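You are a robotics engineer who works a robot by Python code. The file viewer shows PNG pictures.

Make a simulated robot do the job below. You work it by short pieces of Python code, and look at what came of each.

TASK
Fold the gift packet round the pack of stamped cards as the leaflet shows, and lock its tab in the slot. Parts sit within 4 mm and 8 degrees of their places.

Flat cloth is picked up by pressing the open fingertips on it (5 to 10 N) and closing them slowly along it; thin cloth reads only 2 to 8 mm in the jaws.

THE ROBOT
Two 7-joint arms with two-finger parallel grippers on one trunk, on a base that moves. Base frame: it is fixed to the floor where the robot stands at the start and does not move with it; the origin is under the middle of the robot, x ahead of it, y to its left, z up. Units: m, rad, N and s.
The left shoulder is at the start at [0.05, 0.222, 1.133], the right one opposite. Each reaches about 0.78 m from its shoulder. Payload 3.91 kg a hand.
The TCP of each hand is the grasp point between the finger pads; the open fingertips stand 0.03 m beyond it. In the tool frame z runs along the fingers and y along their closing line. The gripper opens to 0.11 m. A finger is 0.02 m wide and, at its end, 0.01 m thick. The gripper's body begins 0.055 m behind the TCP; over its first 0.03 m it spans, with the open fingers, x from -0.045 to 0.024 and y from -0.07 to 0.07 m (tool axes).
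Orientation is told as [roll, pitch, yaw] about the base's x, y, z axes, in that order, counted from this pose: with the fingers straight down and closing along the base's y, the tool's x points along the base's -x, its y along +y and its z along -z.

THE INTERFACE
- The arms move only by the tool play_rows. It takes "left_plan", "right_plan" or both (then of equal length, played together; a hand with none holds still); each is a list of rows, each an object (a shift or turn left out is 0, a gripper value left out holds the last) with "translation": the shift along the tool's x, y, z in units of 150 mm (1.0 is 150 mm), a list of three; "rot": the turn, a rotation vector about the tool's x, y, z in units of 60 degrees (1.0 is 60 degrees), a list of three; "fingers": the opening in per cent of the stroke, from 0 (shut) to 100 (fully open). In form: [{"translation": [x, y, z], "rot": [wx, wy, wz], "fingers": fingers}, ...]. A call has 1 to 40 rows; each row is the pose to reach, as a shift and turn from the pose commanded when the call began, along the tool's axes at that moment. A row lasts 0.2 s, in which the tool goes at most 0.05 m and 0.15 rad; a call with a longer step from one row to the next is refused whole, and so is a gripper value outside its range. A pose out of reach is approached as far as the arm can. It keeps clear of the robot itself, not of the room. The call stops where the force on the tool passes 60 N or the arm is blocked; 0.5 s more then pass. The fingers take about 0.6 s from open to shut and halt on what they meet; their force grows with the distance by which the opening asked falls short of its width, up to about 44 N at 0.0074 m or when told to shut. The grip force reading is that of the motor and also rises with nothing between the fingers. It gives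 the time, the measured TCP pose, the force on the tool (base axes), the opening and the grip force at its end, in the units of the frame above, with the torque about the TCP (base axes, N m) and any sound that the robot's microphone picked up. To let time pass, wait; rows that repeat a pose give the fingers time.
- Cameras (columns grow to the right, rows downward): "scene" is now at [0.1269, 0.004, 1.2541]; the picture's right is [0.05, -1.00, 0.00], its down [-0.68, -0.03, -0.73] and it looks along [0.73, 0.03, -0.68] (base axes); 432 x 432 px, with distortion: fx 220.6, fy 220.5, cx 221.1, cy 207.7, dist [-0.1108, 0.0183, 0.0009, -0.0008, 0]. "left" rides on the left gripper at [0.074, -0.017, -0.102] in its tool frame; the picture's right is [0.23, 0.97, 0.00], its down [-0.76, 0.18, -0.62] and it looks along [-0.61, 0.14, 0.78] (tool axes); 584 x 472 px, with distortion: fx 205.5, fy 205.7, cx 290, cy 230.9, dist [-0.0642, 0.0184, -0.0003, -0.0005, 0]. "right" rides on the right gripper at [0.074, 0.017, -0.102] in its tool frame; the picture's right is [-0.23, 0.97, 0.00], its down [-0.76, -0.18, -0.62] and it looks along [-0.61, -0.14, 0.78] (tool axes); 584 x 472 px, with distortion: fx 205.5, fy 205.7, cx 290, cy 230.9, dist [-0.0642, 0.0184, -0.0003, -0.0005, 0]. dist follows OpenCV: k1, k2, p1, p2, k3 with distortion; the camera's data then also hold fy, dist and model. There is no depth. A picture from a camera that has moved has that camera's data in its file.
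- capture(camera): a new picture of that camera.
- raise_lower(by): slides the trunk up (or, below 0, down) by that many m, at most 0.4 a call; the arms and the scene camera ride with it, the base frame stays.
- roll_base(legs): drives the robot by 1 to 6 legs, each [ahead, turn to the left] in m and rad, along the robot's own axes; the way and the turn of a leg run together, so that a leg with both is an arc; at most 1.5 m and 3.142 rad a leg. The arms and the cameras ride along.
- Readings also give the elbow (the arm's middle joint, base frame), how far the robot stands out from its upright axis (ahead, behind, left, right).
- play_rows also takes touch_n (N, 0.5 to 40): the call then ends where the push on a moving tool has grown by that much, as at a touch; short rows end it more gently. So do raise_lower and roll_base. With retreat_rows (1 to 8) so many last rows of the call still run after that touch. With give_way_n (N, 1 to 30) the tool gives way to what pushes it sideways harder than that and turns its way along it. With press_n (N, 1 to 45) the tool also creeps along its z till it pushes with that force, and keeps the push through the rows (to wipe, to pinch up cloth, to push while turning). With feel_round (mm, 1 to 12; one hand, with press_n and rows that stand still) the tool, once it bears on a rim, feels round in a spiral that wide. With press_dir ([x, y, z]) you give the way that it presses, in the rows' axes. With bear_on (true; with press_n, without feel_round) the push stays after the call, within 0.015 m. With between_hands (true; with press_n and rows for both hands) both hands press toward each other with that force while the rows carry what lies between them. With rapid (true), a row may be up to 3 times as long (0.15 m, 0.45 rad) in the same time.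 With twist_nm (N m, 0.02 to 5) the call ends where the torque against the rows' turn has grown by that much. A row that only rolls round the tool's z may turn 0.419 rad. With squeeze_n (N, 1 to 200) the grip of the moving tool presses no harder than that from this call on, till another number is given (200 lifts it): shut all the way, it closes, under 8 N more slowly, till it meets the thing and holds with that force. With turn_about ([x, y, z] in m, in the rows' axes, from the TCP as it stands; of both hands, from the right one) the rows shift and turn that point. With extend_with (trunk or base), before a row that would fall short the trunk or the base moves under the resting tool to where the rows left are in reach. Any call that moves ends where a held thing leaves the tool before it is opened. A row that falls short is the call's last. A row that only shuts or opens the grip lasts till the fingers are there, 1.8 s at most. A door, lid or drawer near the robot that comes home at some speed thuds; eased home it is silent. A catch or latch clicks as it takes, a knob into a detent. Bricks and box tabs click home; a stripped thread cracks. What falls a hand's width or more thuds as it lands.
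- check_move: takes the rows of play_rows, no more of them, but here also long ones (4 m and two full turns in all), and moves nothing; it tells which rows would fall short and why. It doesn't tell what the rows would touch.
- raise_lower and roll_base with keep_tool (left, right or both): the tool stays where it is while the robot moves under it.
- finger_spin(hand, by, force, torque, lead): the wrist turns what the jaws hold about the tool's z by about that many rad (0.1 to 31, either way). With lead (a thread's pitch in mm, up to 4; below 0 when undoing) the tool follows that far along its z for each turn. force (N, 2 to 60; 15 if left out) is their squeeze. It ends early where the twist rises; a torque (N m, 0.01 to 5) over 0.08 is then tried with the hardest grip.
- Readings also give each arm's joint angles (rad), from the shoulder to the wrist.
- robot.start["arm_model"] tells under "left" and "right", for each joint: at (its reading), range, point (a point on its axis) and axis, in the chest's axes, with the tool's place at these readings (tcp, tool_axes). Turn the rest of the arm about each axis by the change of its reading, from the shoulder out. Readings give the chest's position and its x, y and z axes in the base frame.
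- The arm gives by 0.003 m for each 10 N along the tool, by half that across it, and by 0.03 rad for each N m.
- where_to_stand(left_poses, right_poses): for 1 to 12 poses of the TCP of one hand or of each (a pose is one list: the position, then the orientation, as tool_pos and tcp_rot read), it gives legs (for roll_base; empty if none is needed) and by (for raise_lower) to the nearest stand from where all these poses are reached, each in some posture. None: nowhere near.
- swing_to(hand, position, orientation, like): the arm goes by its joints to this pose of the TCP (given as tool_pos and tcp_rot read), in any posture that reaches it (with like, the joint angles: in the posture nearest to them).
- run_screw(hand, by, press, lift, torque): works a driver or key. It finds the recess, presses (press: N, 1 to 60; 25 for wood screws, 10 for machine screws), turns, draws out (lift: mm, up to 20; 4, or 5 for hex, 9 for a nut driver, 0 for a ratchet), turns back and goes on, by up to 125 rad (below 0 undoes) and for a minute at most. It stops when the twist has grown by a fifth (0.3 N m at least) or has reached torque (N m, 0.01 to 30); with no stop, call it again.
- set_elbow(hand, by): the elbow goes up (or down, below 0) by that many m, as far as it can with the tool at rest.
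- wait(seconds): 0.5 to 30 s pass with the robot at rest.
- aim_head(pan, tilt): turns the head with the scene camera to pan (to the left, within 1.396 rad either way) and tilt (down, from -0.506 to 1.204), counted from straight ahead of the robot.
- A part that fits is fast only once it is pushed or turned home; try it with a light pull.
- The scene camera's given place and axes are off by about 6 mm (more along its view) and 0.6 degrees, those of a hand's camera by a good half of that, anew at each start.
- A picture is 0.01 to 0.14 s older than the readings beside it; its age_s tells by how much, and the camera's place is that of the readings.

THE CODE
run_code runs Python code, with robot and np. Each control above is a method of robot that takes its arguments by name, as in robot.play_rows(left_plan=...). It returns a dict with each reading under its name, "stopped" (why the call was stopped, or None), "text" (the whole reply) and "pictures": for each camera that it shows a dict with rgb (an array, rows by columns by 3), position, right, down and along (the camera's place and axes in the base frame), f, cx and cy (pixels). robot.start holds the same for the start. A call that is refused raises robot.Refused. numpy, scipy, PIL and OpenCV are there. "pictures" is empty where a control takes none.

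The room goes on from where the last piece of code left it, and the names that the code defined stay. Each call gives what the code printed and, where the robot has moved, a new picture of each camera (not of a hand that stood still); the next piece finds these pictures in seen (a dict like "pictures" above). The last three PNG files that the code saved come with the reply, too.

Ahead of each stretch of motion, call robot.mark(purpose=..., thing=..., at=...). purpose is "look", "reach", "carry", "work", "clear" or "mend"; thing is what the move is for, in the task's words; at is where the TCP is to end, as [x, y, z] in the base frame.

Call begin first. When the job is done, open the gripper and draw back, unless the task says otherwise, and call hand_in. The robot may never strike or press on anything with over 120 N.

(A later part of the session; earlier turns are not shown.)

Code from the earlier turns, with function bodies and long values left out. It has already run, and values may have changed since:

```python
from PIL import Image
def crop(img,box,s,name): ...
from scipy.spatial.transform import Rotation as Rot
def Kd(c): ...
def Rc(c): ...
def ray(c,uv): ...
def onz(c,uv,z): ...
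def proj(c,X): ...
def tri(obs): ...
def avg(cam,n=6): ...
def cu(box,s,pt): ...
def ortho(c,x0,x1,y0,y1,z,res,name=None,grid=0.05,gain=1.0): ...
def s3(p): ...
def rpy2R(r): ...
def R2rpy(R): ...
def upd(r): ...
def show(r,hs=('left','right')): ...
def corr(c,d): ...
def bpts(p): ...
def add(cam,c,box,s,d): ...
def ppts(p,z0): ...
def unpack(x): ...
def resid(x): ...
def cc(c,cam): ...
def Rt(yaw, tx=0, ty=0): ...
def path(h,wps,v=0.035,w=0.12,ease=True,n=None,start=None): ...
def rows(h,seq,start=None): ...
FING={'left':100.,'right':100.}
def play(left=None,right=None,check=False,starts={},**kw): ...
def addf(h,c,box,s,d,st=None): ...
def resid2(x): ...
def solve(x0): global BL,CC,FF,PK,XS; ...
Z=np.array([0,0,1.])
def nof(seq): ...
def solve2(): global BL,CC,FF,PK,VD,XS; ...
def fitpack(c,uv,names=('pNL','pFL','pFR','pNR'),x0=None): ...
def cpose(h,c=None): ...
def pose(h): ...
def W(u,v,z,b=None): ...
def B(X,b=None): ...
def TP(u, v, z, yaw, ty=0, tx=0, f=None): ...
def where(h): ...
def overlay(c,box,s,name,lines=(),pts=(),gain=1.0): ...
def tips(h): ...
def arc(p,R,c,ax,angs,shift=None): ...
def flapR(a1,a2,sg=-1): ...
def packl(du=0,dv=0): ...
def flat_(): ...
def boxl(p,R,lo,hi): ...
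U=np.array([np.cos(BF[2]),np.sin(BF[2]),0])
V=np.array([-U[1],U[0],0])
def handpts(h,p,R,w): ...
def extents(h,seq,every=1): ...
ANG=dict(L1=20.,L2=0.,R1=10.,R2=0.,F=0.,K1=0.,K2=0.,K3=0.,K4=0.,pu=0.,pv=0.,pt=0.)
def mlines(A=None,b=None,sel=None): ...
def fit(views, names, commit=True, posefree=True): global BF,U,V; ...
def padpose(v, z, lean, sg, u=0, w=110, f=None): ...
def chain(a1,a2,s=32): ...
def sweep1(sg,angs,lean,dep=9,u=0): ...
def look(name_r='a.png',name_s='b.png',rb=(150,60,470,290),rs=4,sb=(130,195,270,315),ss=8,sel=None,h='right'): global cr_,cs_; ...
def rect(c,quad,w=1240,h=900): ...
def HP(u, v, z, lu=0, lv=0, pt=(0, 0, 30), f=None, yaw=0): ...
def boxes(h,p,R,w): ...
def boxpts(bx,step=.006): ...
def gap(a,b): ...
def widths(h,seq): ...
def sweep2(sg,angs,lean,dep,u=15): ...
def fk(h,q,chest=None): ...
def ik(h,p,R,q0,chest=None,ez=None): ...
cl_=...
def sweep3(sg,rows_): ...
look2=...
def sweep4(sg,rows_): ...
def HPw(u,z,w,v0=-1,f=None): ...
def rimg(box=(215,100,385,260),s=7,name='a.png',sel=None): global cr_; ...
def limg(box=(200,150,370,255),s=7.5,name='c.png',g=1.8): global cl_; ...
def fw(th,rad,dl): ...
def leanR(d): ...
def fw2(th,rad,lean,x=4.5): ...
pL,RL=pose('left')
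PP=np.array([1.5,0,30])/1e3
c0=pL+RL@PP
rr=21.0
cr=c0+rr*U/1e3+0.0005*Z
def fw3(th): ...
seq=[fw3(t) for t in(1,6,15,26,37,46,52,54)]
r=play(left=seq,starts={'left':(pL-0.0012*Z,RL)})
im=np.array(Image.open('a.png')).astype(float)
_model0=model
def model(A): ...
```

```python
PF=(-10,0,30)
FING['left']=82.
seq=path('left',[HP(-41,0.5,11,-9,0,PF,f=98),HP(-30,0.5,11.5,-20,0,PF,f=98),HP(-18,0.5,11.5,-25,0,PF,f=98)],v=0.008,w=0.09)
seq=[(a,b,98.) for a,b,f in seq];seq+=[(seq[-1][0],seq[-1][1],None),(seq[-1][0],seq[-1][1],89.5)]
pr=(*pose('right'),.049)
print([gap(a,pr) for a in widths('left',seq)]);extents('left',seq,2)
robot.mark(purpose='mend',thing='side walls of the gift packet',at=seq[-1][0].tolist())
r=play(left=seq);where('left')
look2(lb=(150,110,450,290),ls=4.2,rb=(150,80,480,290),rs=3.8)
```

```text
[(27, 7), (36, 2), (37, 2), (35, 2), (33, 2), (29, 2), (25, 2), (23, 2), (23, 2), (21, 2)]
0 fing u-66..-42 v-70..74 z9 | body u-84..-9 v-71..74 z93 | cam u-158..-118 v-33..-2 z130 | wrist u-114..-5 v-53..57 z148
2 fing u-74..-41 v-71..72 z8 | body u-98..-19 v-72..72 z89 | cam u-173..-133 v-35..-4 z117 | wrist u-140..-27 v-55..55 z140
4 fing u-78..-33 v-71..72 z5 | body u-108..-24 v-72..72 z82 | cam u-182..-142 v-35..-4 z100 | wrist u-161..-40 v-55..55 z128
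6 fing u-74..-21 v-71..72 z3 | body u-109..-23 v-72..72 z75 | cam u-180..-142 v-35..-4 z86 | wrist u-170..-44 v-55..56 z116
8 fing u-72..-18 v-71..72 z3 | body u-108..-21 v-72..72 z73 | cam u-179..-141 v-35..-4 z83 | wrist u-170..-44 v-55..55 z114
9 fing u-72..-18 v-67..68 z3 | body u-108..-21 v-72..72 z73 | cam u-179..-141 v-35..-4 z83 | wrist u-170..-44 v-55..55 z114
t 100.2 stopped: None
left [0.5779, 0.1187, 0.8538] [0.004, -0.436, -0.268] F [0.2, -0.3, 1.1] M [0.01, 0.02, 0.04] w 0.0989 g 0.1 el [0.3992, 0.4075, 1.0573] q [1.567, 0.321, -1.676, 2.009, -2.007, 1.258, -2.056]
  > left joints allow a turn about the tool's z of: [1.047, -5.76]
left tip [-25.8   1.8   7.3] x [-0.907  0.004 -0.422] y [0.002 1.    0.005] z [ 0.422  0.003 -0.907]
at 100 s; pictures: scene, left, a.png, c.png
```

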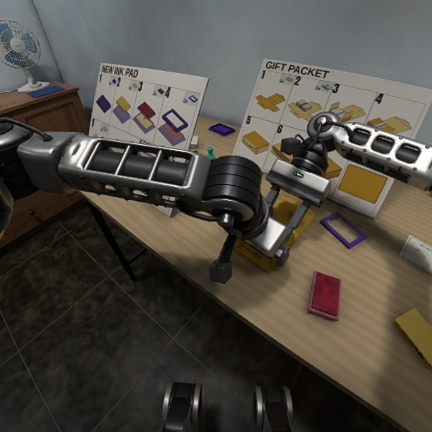

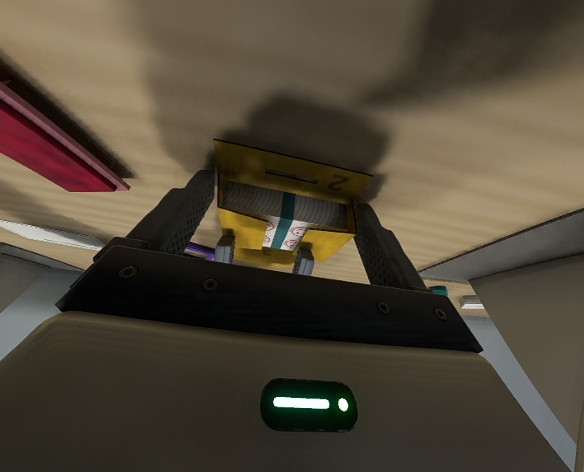

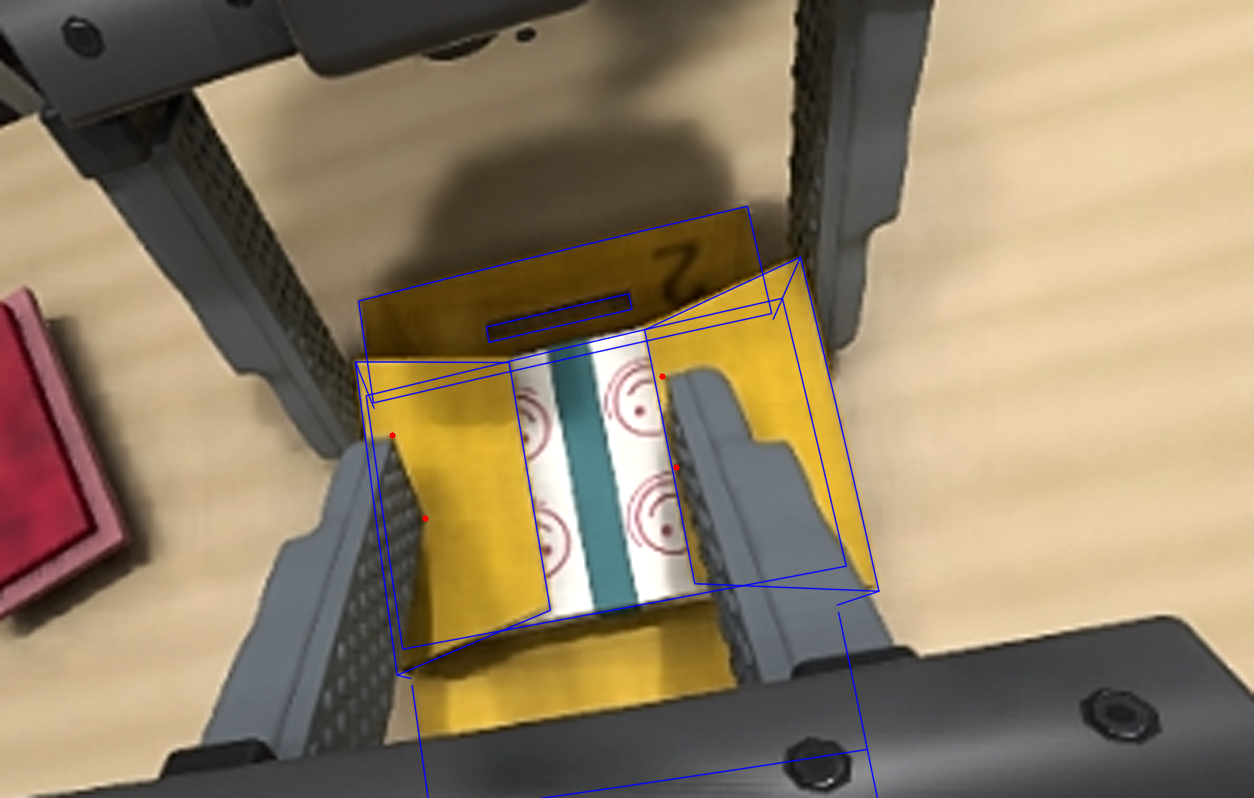

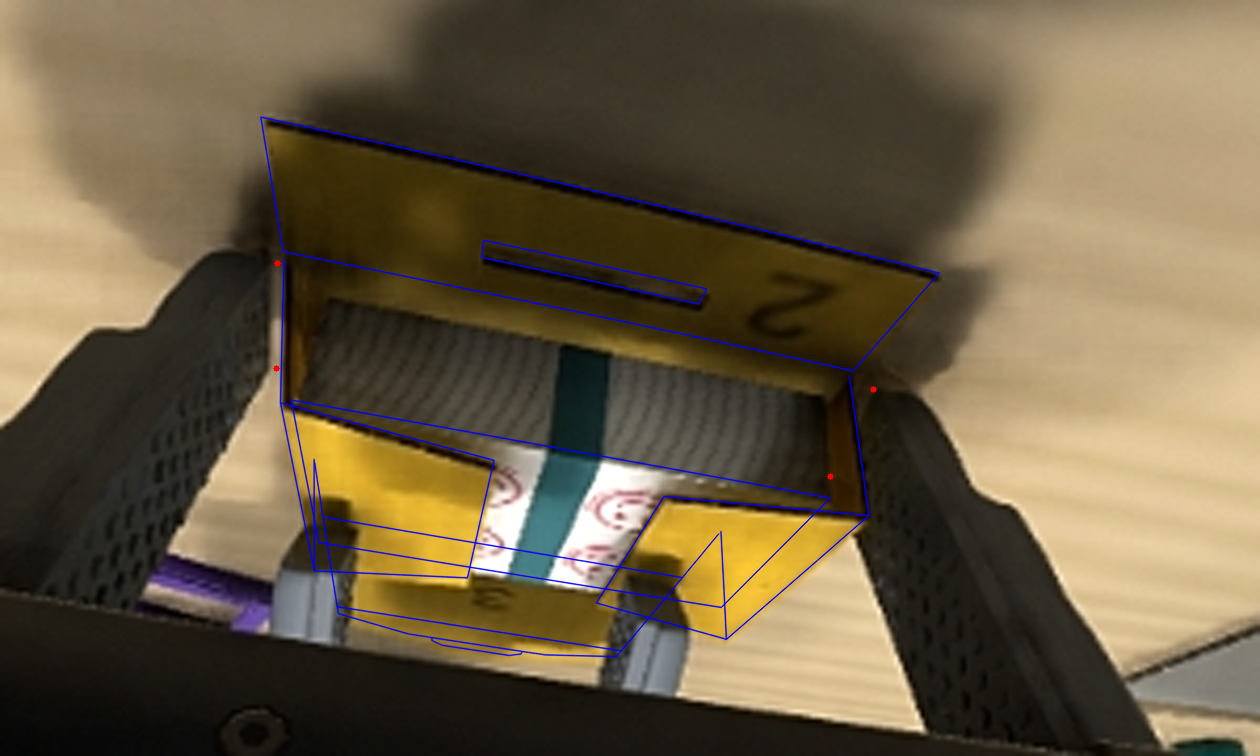

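```python
def RP(u,z,lean=46,f=None,v=0.5): return HP(u,v,z,lean,0,PF,f=f)
seq=[RP(3,33,v=-4),RP(2,42,v=-1,f=60),RP(0,46,f=100),RP(-2,45),RP(-4,38),RP(-5,28),RP(-5,20),RP(-5,17),RP(-5,17)]
pl=(*pose('left'),.099);print([gap(pl,b) for b in widths('right',seq)]);extents('right',seq,4)
robot.mark(purpose='reach',thing='side walls of the gift packet',at=seq[-1][0].tolist())
r=play(right=seq);FING['right']=100.;where('right')
ANG.update(L1=86,R1=86,L2=63,R2=55)
look2(lb=(150,110,450,290),ls=4.2,rb=(150,80,480,290),rs=3.8)
```

```text
[(21, 2), (23, 2), (22, 0), (20, 0), (15, 0), (10, 0), (6, 0), (6, 0), (6, 0)]
0 fing u-11..64 v-46..38 z33 | body u39..122 v-76..68 z66 | cam u26..57 v-3..28 z180 | wrist u64..204 v-59..51 z104
4 fing u-18..57 v-73..73 z38 | body u32..115 v-72..72 z71 | cam u19..50 v1..33 z185 | wrist u57..197 v-55..55 z109
8 fing u-19..56 v-73..73 z17 | body u31..114 v-72..72 z50 | cam u18..49 v1..33 z164 | wrist u56..196 v-55..55 z88
t 102.2 stopped: None
right [0.6248, 0.1057, 0.864] [-0.001, 0.807, -0.267] F [-0.3, -0.3, -0.3] M [0.0, 0.01, -0.01] w 0.11 g 0.1 el [0.6397, -0.1904, 1.0147] q [1.41, 0.506, -1.52, 1.302, -0.895, 1.595, -1.679]
  > right joints allow a turn about the tool's z of: [5.236, -1.396]
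right tip [-12.9   1.3  23.7] x [-0.692  0.001  0.722] y [-0.001  1.    -0.003] z [-0.722 -0.003 -0.692]
at 102 s; pictures: scene, right, a.png, c.png
```

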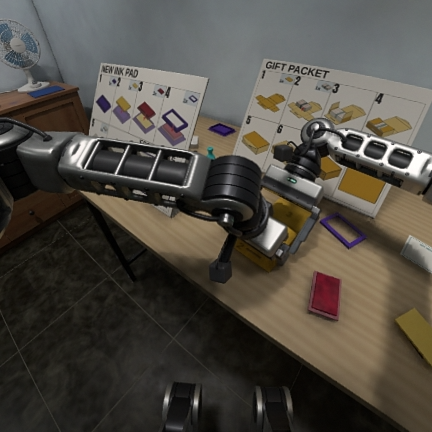

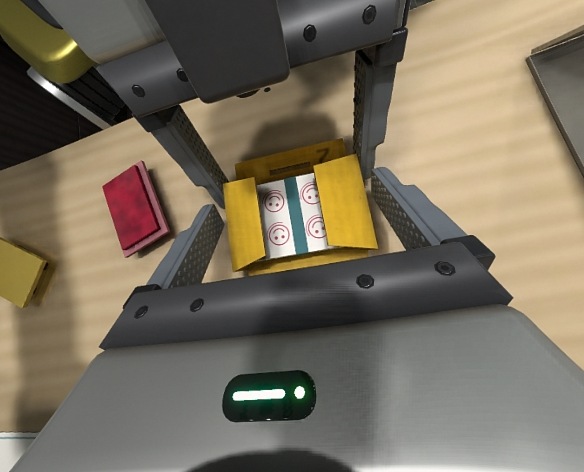

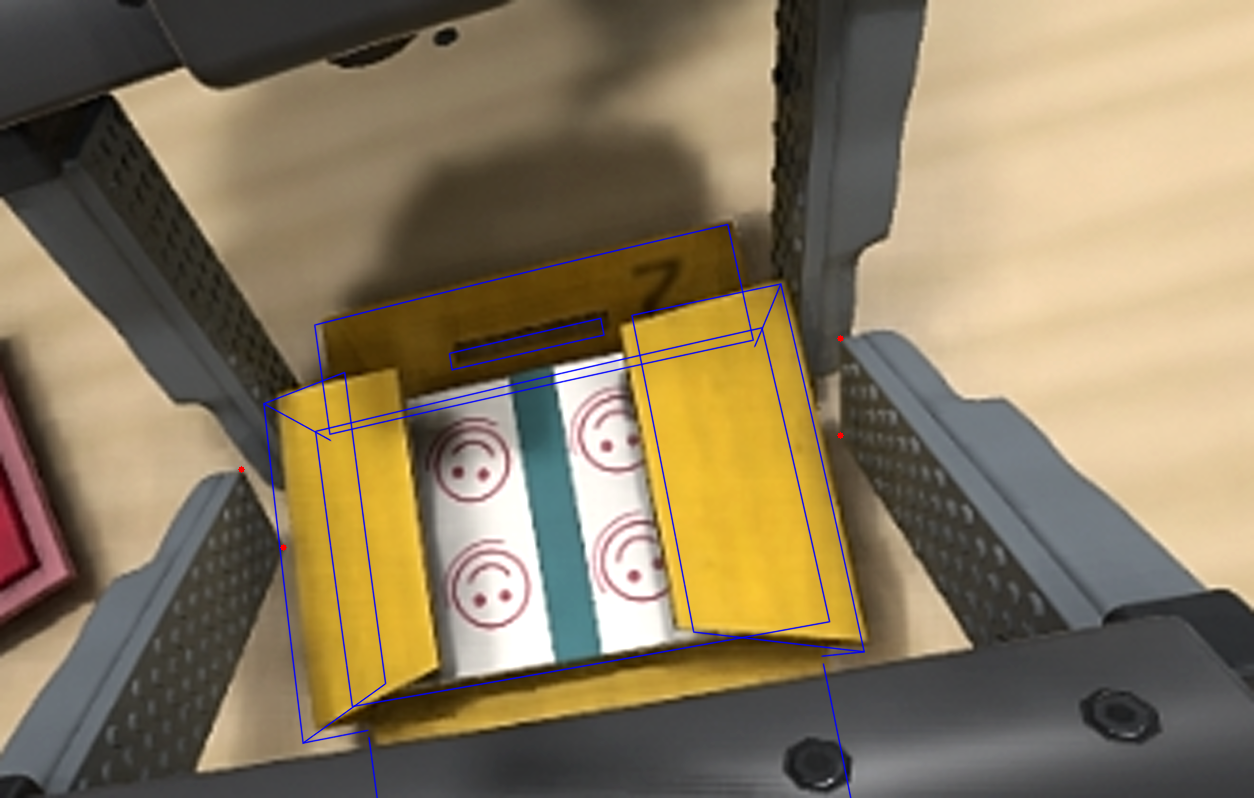

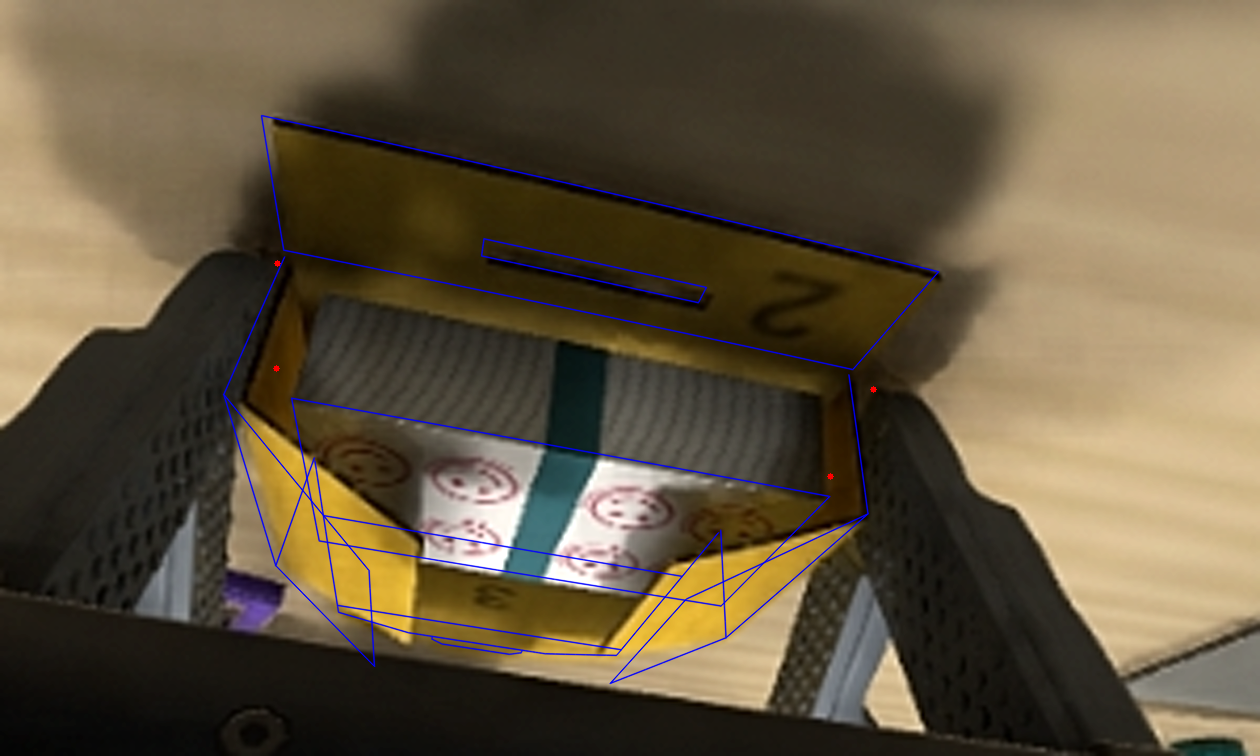

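```python
p,R=pose('right')
r=play(right=[(p,R,0.),(p,R,None),(p,R,None)],squeeze_n=12);FING['right']=0.
where('right')
ANG.update(L1=99,R1=99,L2=68,R2=62,pv=0)
look2(lb=(150,110,450,290),ls=4.2,rb=(150,80,480,290),rs=3.8)
```

```text
t 104.4 stopped: None
right [0.6248, 0.1058, 0.8639] [-0.001, 0.809, -0.265] F [0.0, -0.1, 0.0] M [0.01, -0.02, -0.02] w 0.0917 g 9.3 el [0.6397, -0.1904, 1.0147] q [1.41, 0.506, -1.52, 1.302, -0.895, 1.593, -1.679]
  > right joints allow a turn about the tool's z of: [5.236, -1.396]
right tip [-12.9   1.4  23.6] x [-0.693  0.001  0.721] y [-0.001  1.    -0.002] z [-0.721 -0.002 -0.693]
at 104 s; pictures: scene, right, a.png, c.png
```

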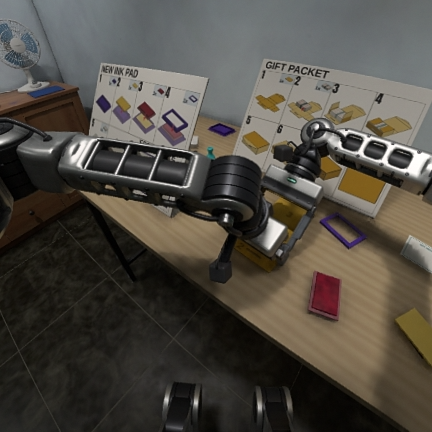

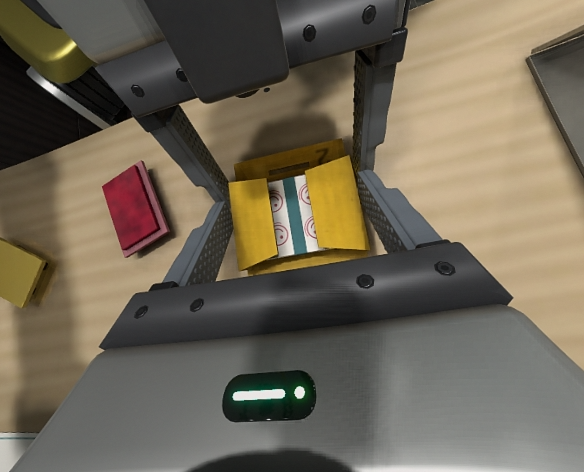

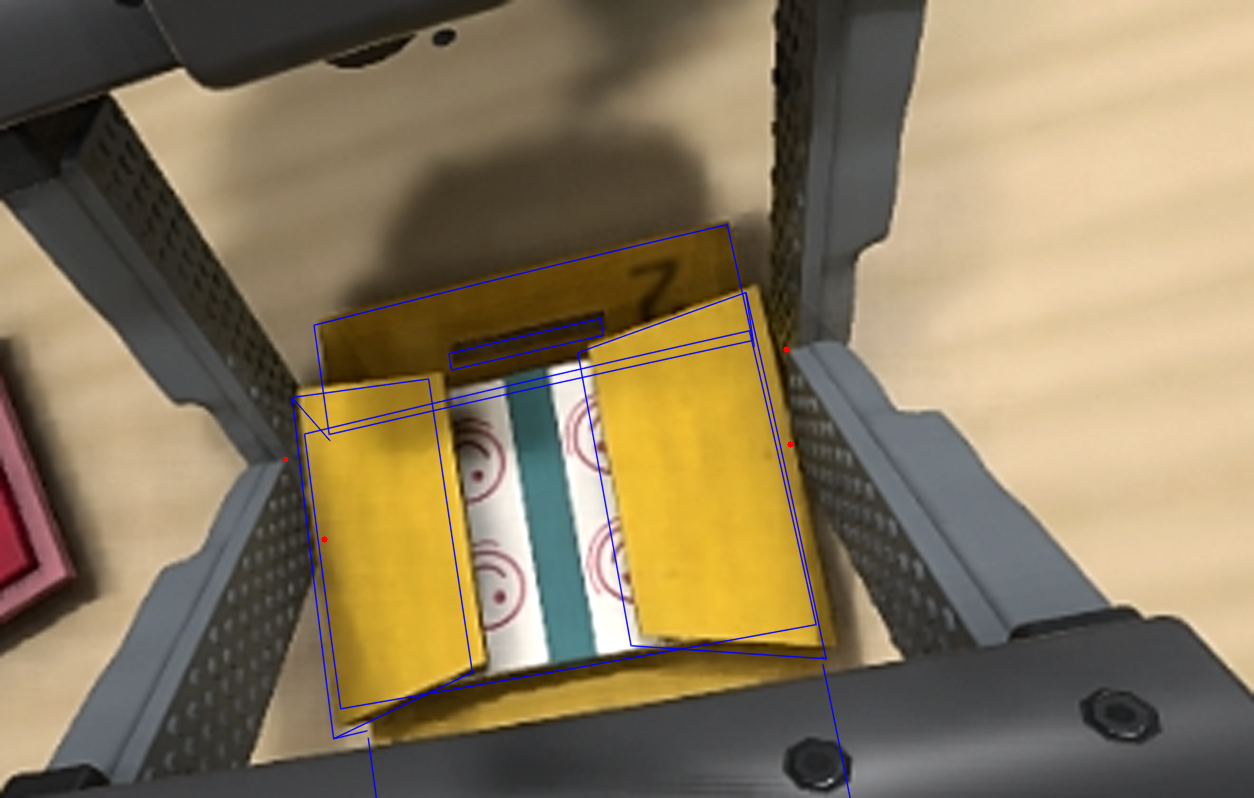

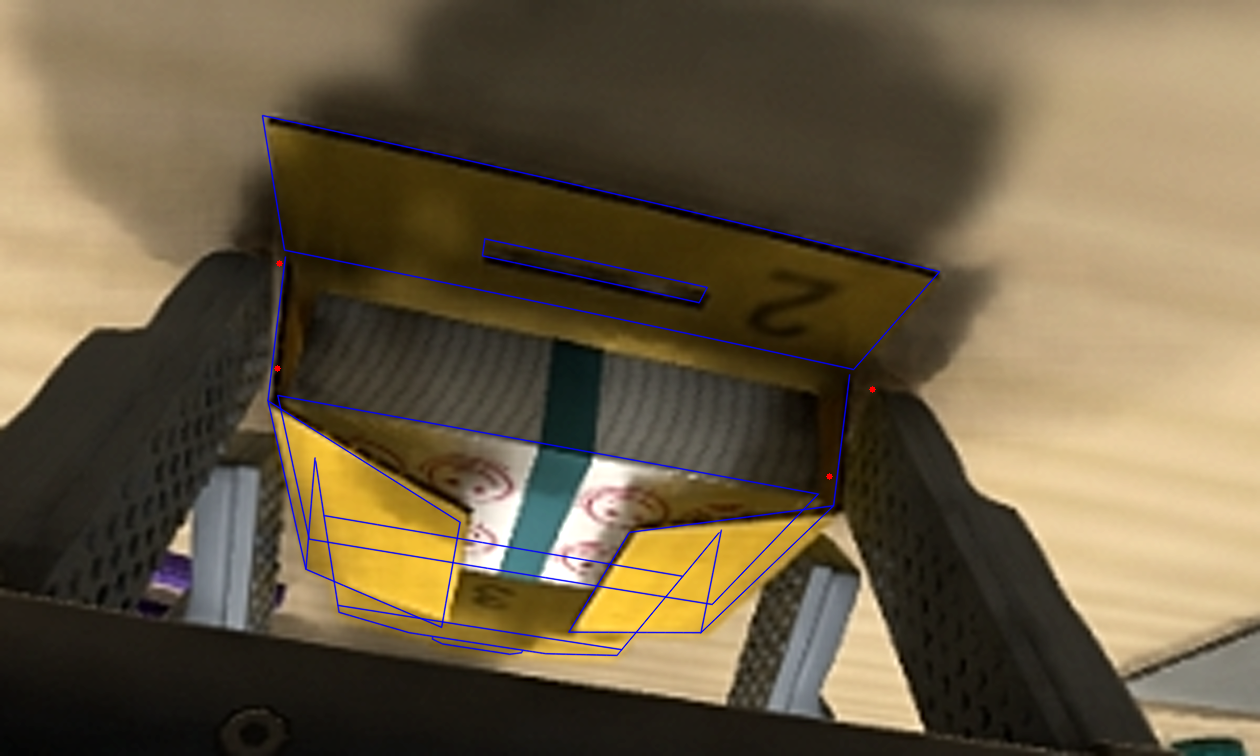

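```python
pR,RR=pose('right');RH0=(pR.copy(),RR.copy())
cb=W(34.5,0,0)
def lifted(k):
    Q=Rot.from_rotvec(V*np.radians(6*k)).as_matrix()
    return (cb+Q@(RH0[0]-cb)+0.008*k*Z,Q@RH0[1],None)
seqL=[(*pose('left'),98.)]+[(a,b,None) for a,b,f in path('left',[HP(-45,1,13,-32,0,PF),HP(-63,1,13,-35,0,PF)],v=0.013,w=0.08)]
seqL+=[(*seqL[-1][:2],None),(*seqL[-1][:2],55.)]
ks=[0,0,0,.15,.5,.85,1]
seqR=[lifted(k) for k in ks];seqR+=[seqR[-1]]*(len(seqL)-len(seqR))
print(len(seqL),len(seqR));extents('right',seqR[-1:]);extents('left',seqL[-1:])
r=play(left=seqL,right=seqR,check=True)
if 'short' not in r['text']:
    robot.mark(purpose='mend',thing='front wall of the gift packet',at=seqL[-1][0].tolist())
    r=play(left=seqL,right=seqR);FING['left']=55.
    where('left');where('right')
    look2(lb=(150,110,450,290),ls=4.2,rb=(150,80,480,290),rs=3.8,sel=[4])
```

```text
9 9
0 fing u-16..63 v-16..20 z29 | body u41..121 v-70..74 z52 | cam u35..68 v2..34 z169 | wrist u72..214 v-53..57 z85
0 fing u-128..-63 v-47..49 z2 | body u-170..-82 v-71..73 z62 | cam u-236..-200 v-35..-3 z59 | wrist u-245..-113 v-54..56 z95
every row is in reach
t 109.6 stopped: None
left [0.5301, 0.1309, 0.8527] [-0.005, -0.614, -0.26] F [-0.1, -0.5, -0.9] M [0.0, 0.02, -0.02] w 0.0628 g 0.0 el [0.3634, 0.4405, 1.0424] q [1.515, 0.478, -1.73, 2.314, -2.325, 1.255, -1.845]
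right [0.6297, 0.1032, 0.8739] [-0.001, 0.905, -0.266] F [0.6, 0.0, -0.9] M [0.0, 0.0, 0.02] w 0.0917 g 8.7 el [0.6393, -0.1902, 1.0081] q [1.391, 0.494, -1.491, 1.229, -0.826, 1.658, -1.712]
  > left joints allow a turn about the tool's z of: [2.443, -5.76]
  > right joints allow a turn about the tool's z of: [5.236, -1.396]
left tip [-71.7   1.5   7.6] x [-0.816 -0.004 -0.578] y [-0.003  1.    -0.004] z [ 0.578 -0.001 -0.816]
right tip [-9.7  2.1 36.6] x [-0.619  0.     0.785] y [ 0.     1.    -0.001] z [-0.785 -0.    -0.619]
at 110 s; pictures: scene, right, left, a.png, c.png
```

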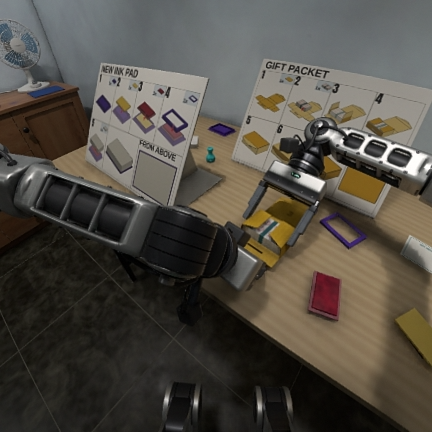

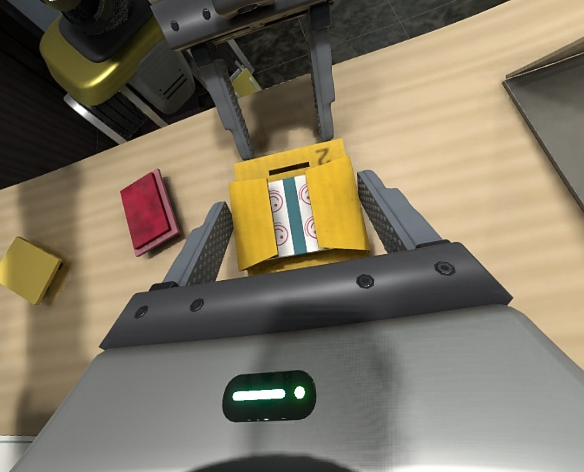

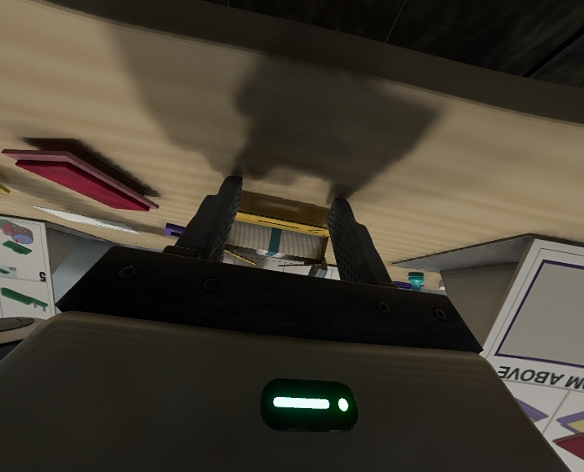

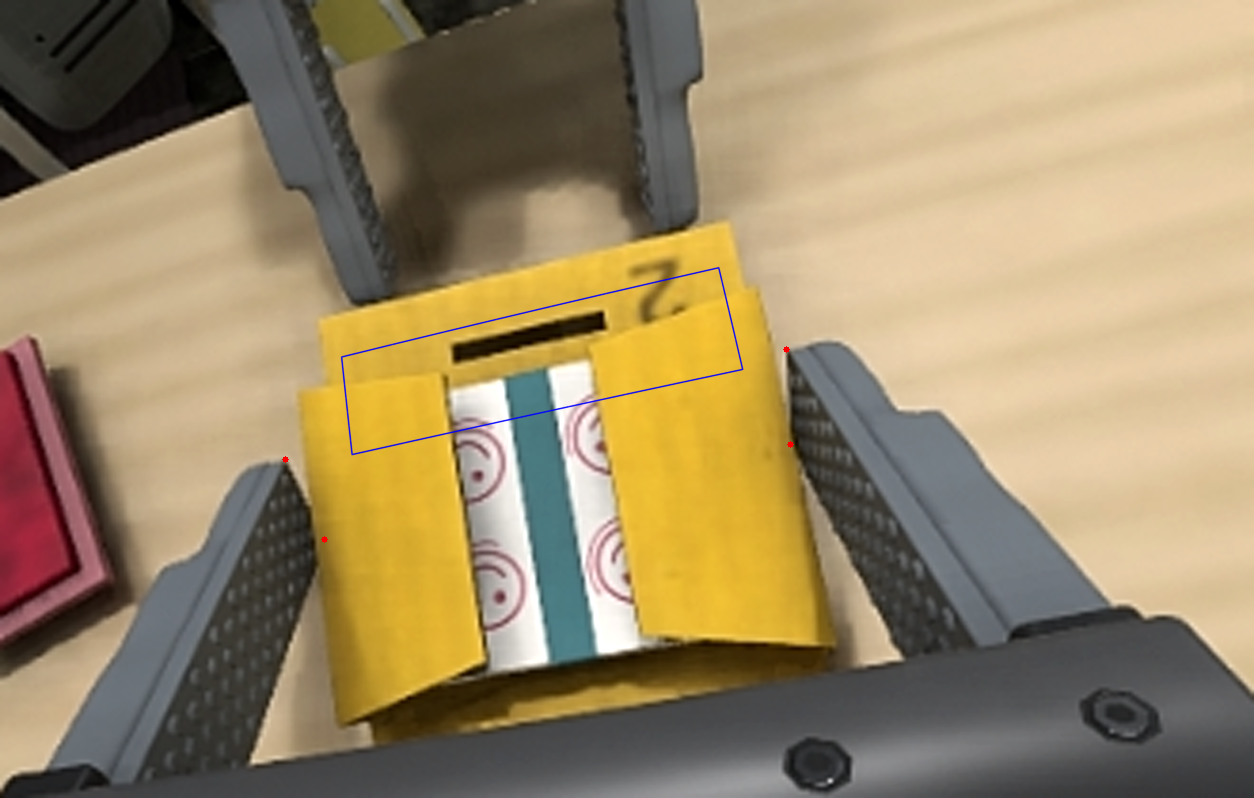

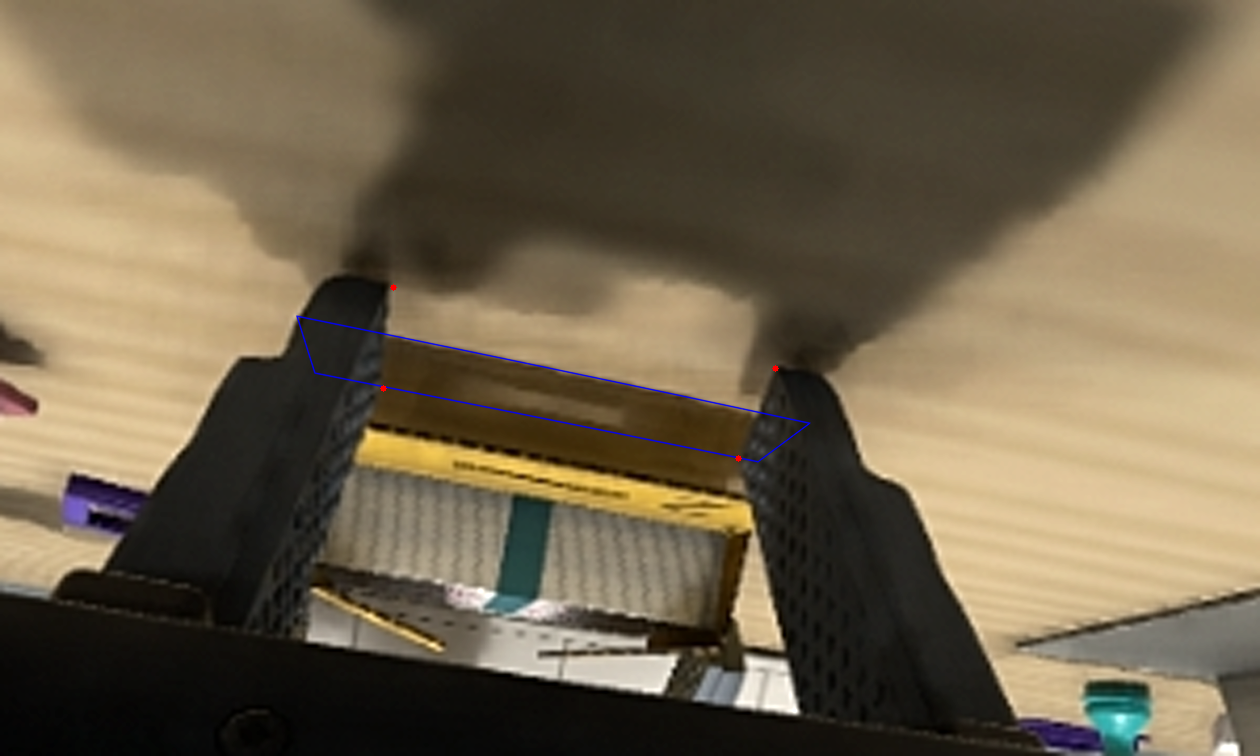

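```python
E=[(-59.5,13),(-56,13),(-54,13),(-52.5,13),(-51,13.8),(-49,15.3),(-46.5,17.3),(-43.5,19)]
seqL=[HP(u,1,z,-35,0,PF) for u,z in E]
seqR=[lifted(k) for k in(1,.9,.6,.25,.05,0,0,0)]
robot.mark(purpose='work',thing='front wall of the gift packet',at=HP(-34,1,21,-35,0,PF)[0].tolist())
r=play(left=seqL,right=seqR,starts={'right':lifted(1)[:2]})
p,R=where('left');print(B(p+R@np.array(PF)/1e3));where('right')
ANG.update(F=64)
look2(lb=(150,110,450,290),ls=4.2,rb=(150,80,480,290),rs=3.8)
```

```text
t 111.6 stopped: None
left [0.5483, 0.1255, 0.8574] [-0.001, -0.606, -0.266] F [-1.6, -0.7, -0.5] M [0.05, 0.01, -0.07] w 0.061 g 0.1 el [0.3741, 0.4329, 1.0432] q [1.531, 0.436, -1.709, 2.241, -2.271, 1.241, -1.885]
right [0.6258, 0.1041, 0.8654] [0.0, 0.805, -0.262] F [0.3, 0.0, 1.8] M [-0.13, 0.01, 0.09] w 0.0917 g 9.3 el [0.6385, -0.1928, 1.0153] q [1.408, 0.506, -1.513, 1.302, -0.901, 1.599, -1.677]
  > left joints allow a turn about the tool's z of: [2.618, -5.76]
  > right joints allow a turn about the tool's z of: [5.236, -1.396]
left tip [-52.6  -0.7  11.9] x [-0.822  0.001 -0.569] y [ 0.002  1.    -0.001] z [ 0.569 -0.001 -0.822]
[[-44.3457  -0.6706  17.6154]]
right tip [-13.1   1.9  24.7] x [-0.692 -0.002  0.722] y [-0.002  1.     0.   ] z [-0.722 -0.001 -0.692]
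at 112 s; pictures: scene, right, left, a.png, c.png
```

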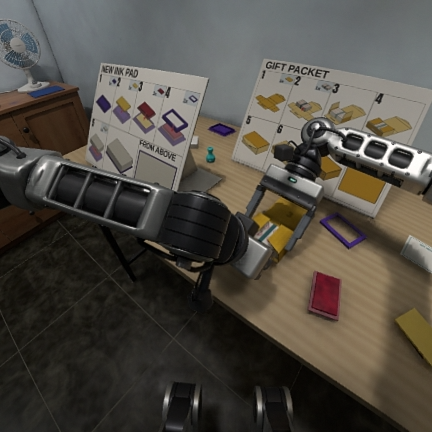

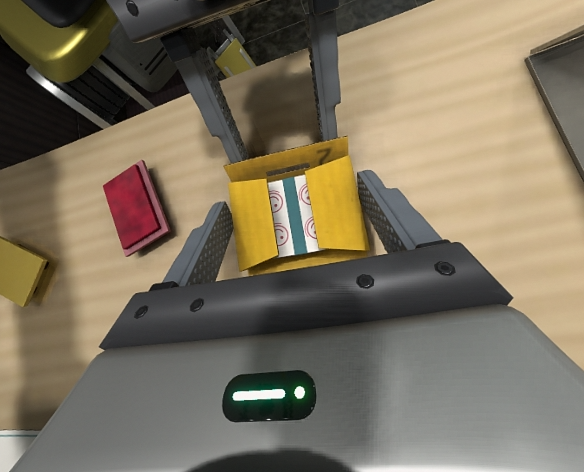

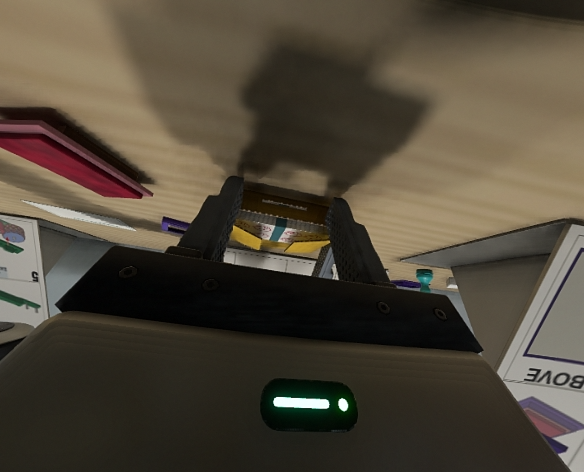

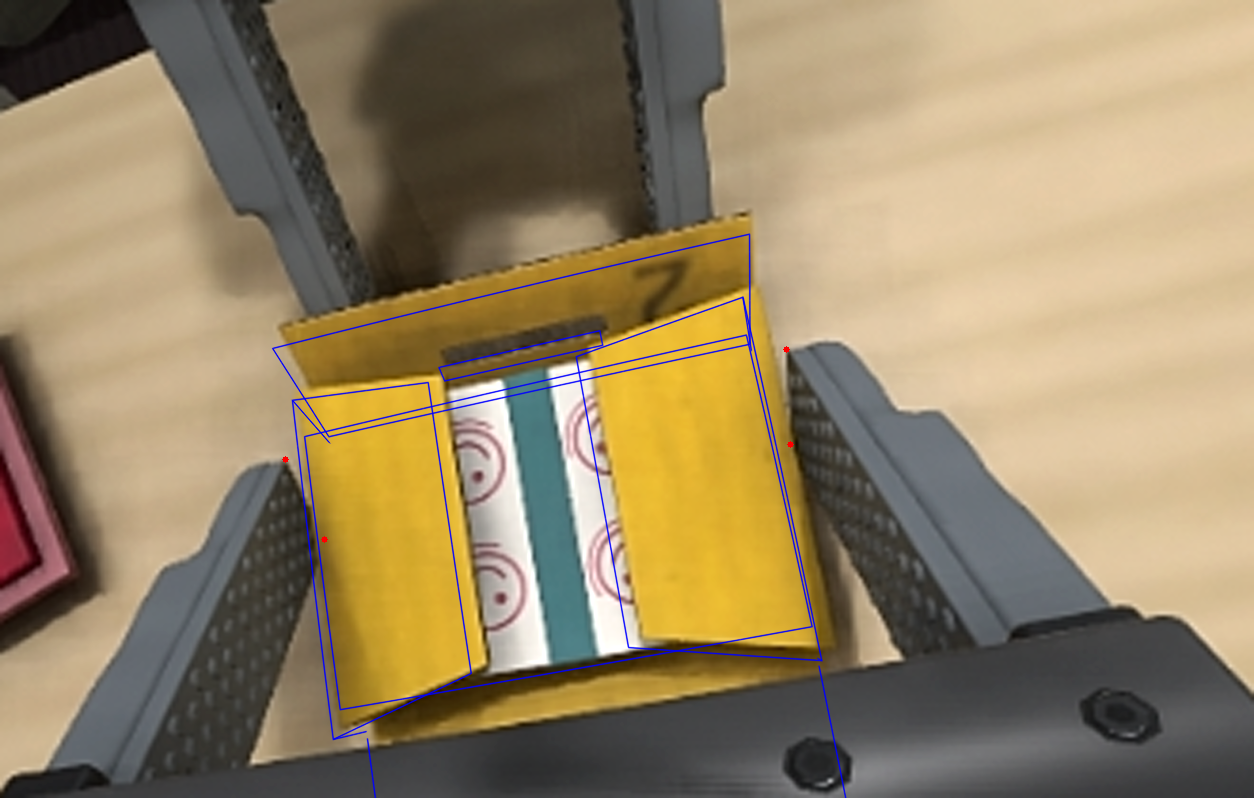

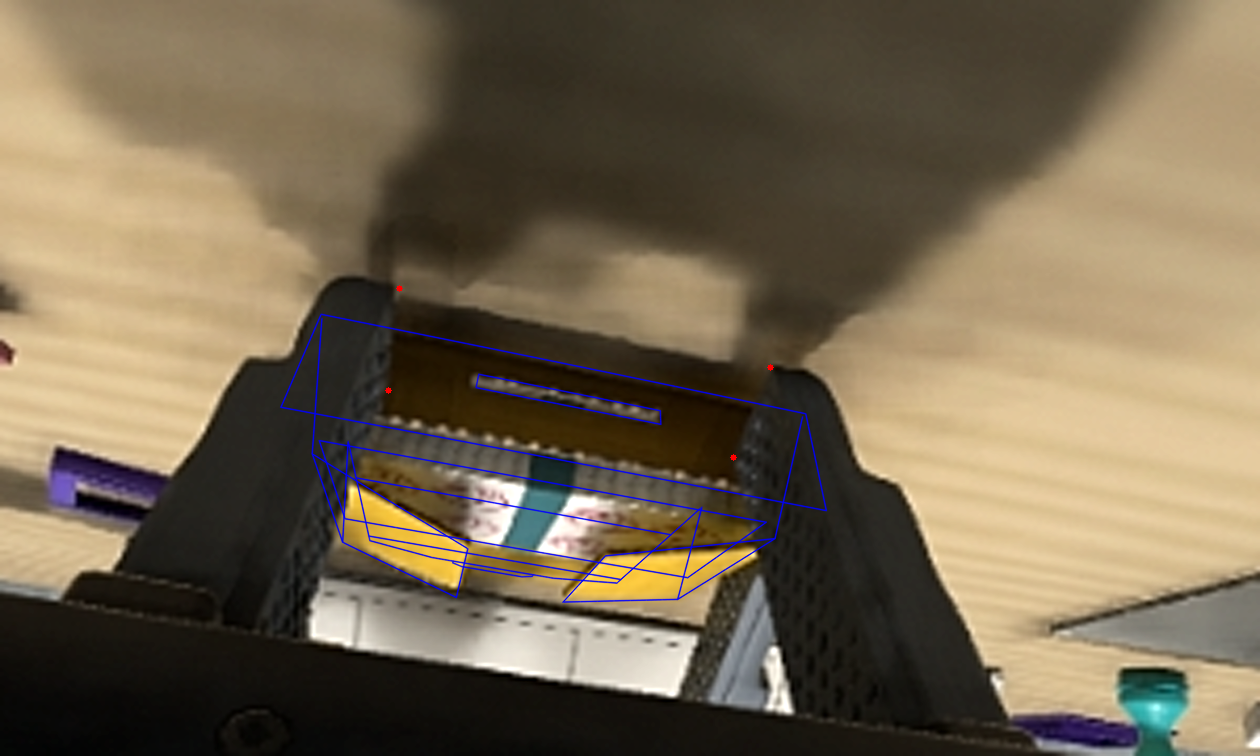

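```python
E=[(-41.5,19),(-38.5,20.3),(-36.5,20.8),(-35.2,21),(-34.2,21),(-33.2,21),(-32.2,21),(-31.2,21),(-30.2,21)]
r=play(left=[HP(u,0,z,-36,0,PF) for u,z in E],touch_n=3.5);show(r,['right'])
p,R=where('left');print(B(p+R@np.array(PF)/1e3))
ANG.update(F=92)
look2(lb=(150,110,450,290),ls=4.2,rb=(150,80,480,290),rs=3.8)
```

```text
t 114.1 stopped: stopped in row 9 (left hand): the force on the tool changed by as much as was asked; the commanded pose now lies on the row's line, as far along as the tool got
left [0.5593, 0.123, 0.8607] [0.003, -0.629, -0.268] F [-0.7, 0.9, -0.5] M [0.02, 0.01, 0.01] w 0.061 g 0.0 el [0.38, 0.4304, 1.0422] q [1.532, 0.421, -1.703, 2.21, -2.283, 1.227, -1.894]
  > left joints allow a turn about the tool's z of: [2.618, -5.76]
  > stopped in row 9 (left hand): the force on the tool changed by as much as was asked; the commanded pose now lies on the row's line, as far along as the tool got
t 114.1 stopped: stopped in row 9 (left hand): the force on the tool changed by as much as was asked; the commanded pose now lies on the row's line, as far along as the tool got
right [0.6269, 0.1059, 0.8647] [0.0, 0.804, -0.263] F [1.1, -0.2, 0.1] M [-0.01, -0.07, 0.05] w 0.0917 g 9.2 el [0.6385, -0.1928, 1.0153] q [1.408, 0.506, -1.513, 1.302, -0.904, 1.599, -1.677]
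  > left joints allow a turn about the tool's z of: [2.618, -5.76]
  > stopped in row 9 (left hand): the force on the tool changed by as much as was asked; the commanded pose now lies on the row's line, as far along as the tool got
left tip [-40.7  -0.8  16. ] x [-0.809  0.003 -0.588] y [0.003 1.    0.002] z [ 0.588 -0.    -0.809]
[[-32.6444  -0.7809  21.8804]]
at 114 s; pictures: scene, left, a.png, c.png
```

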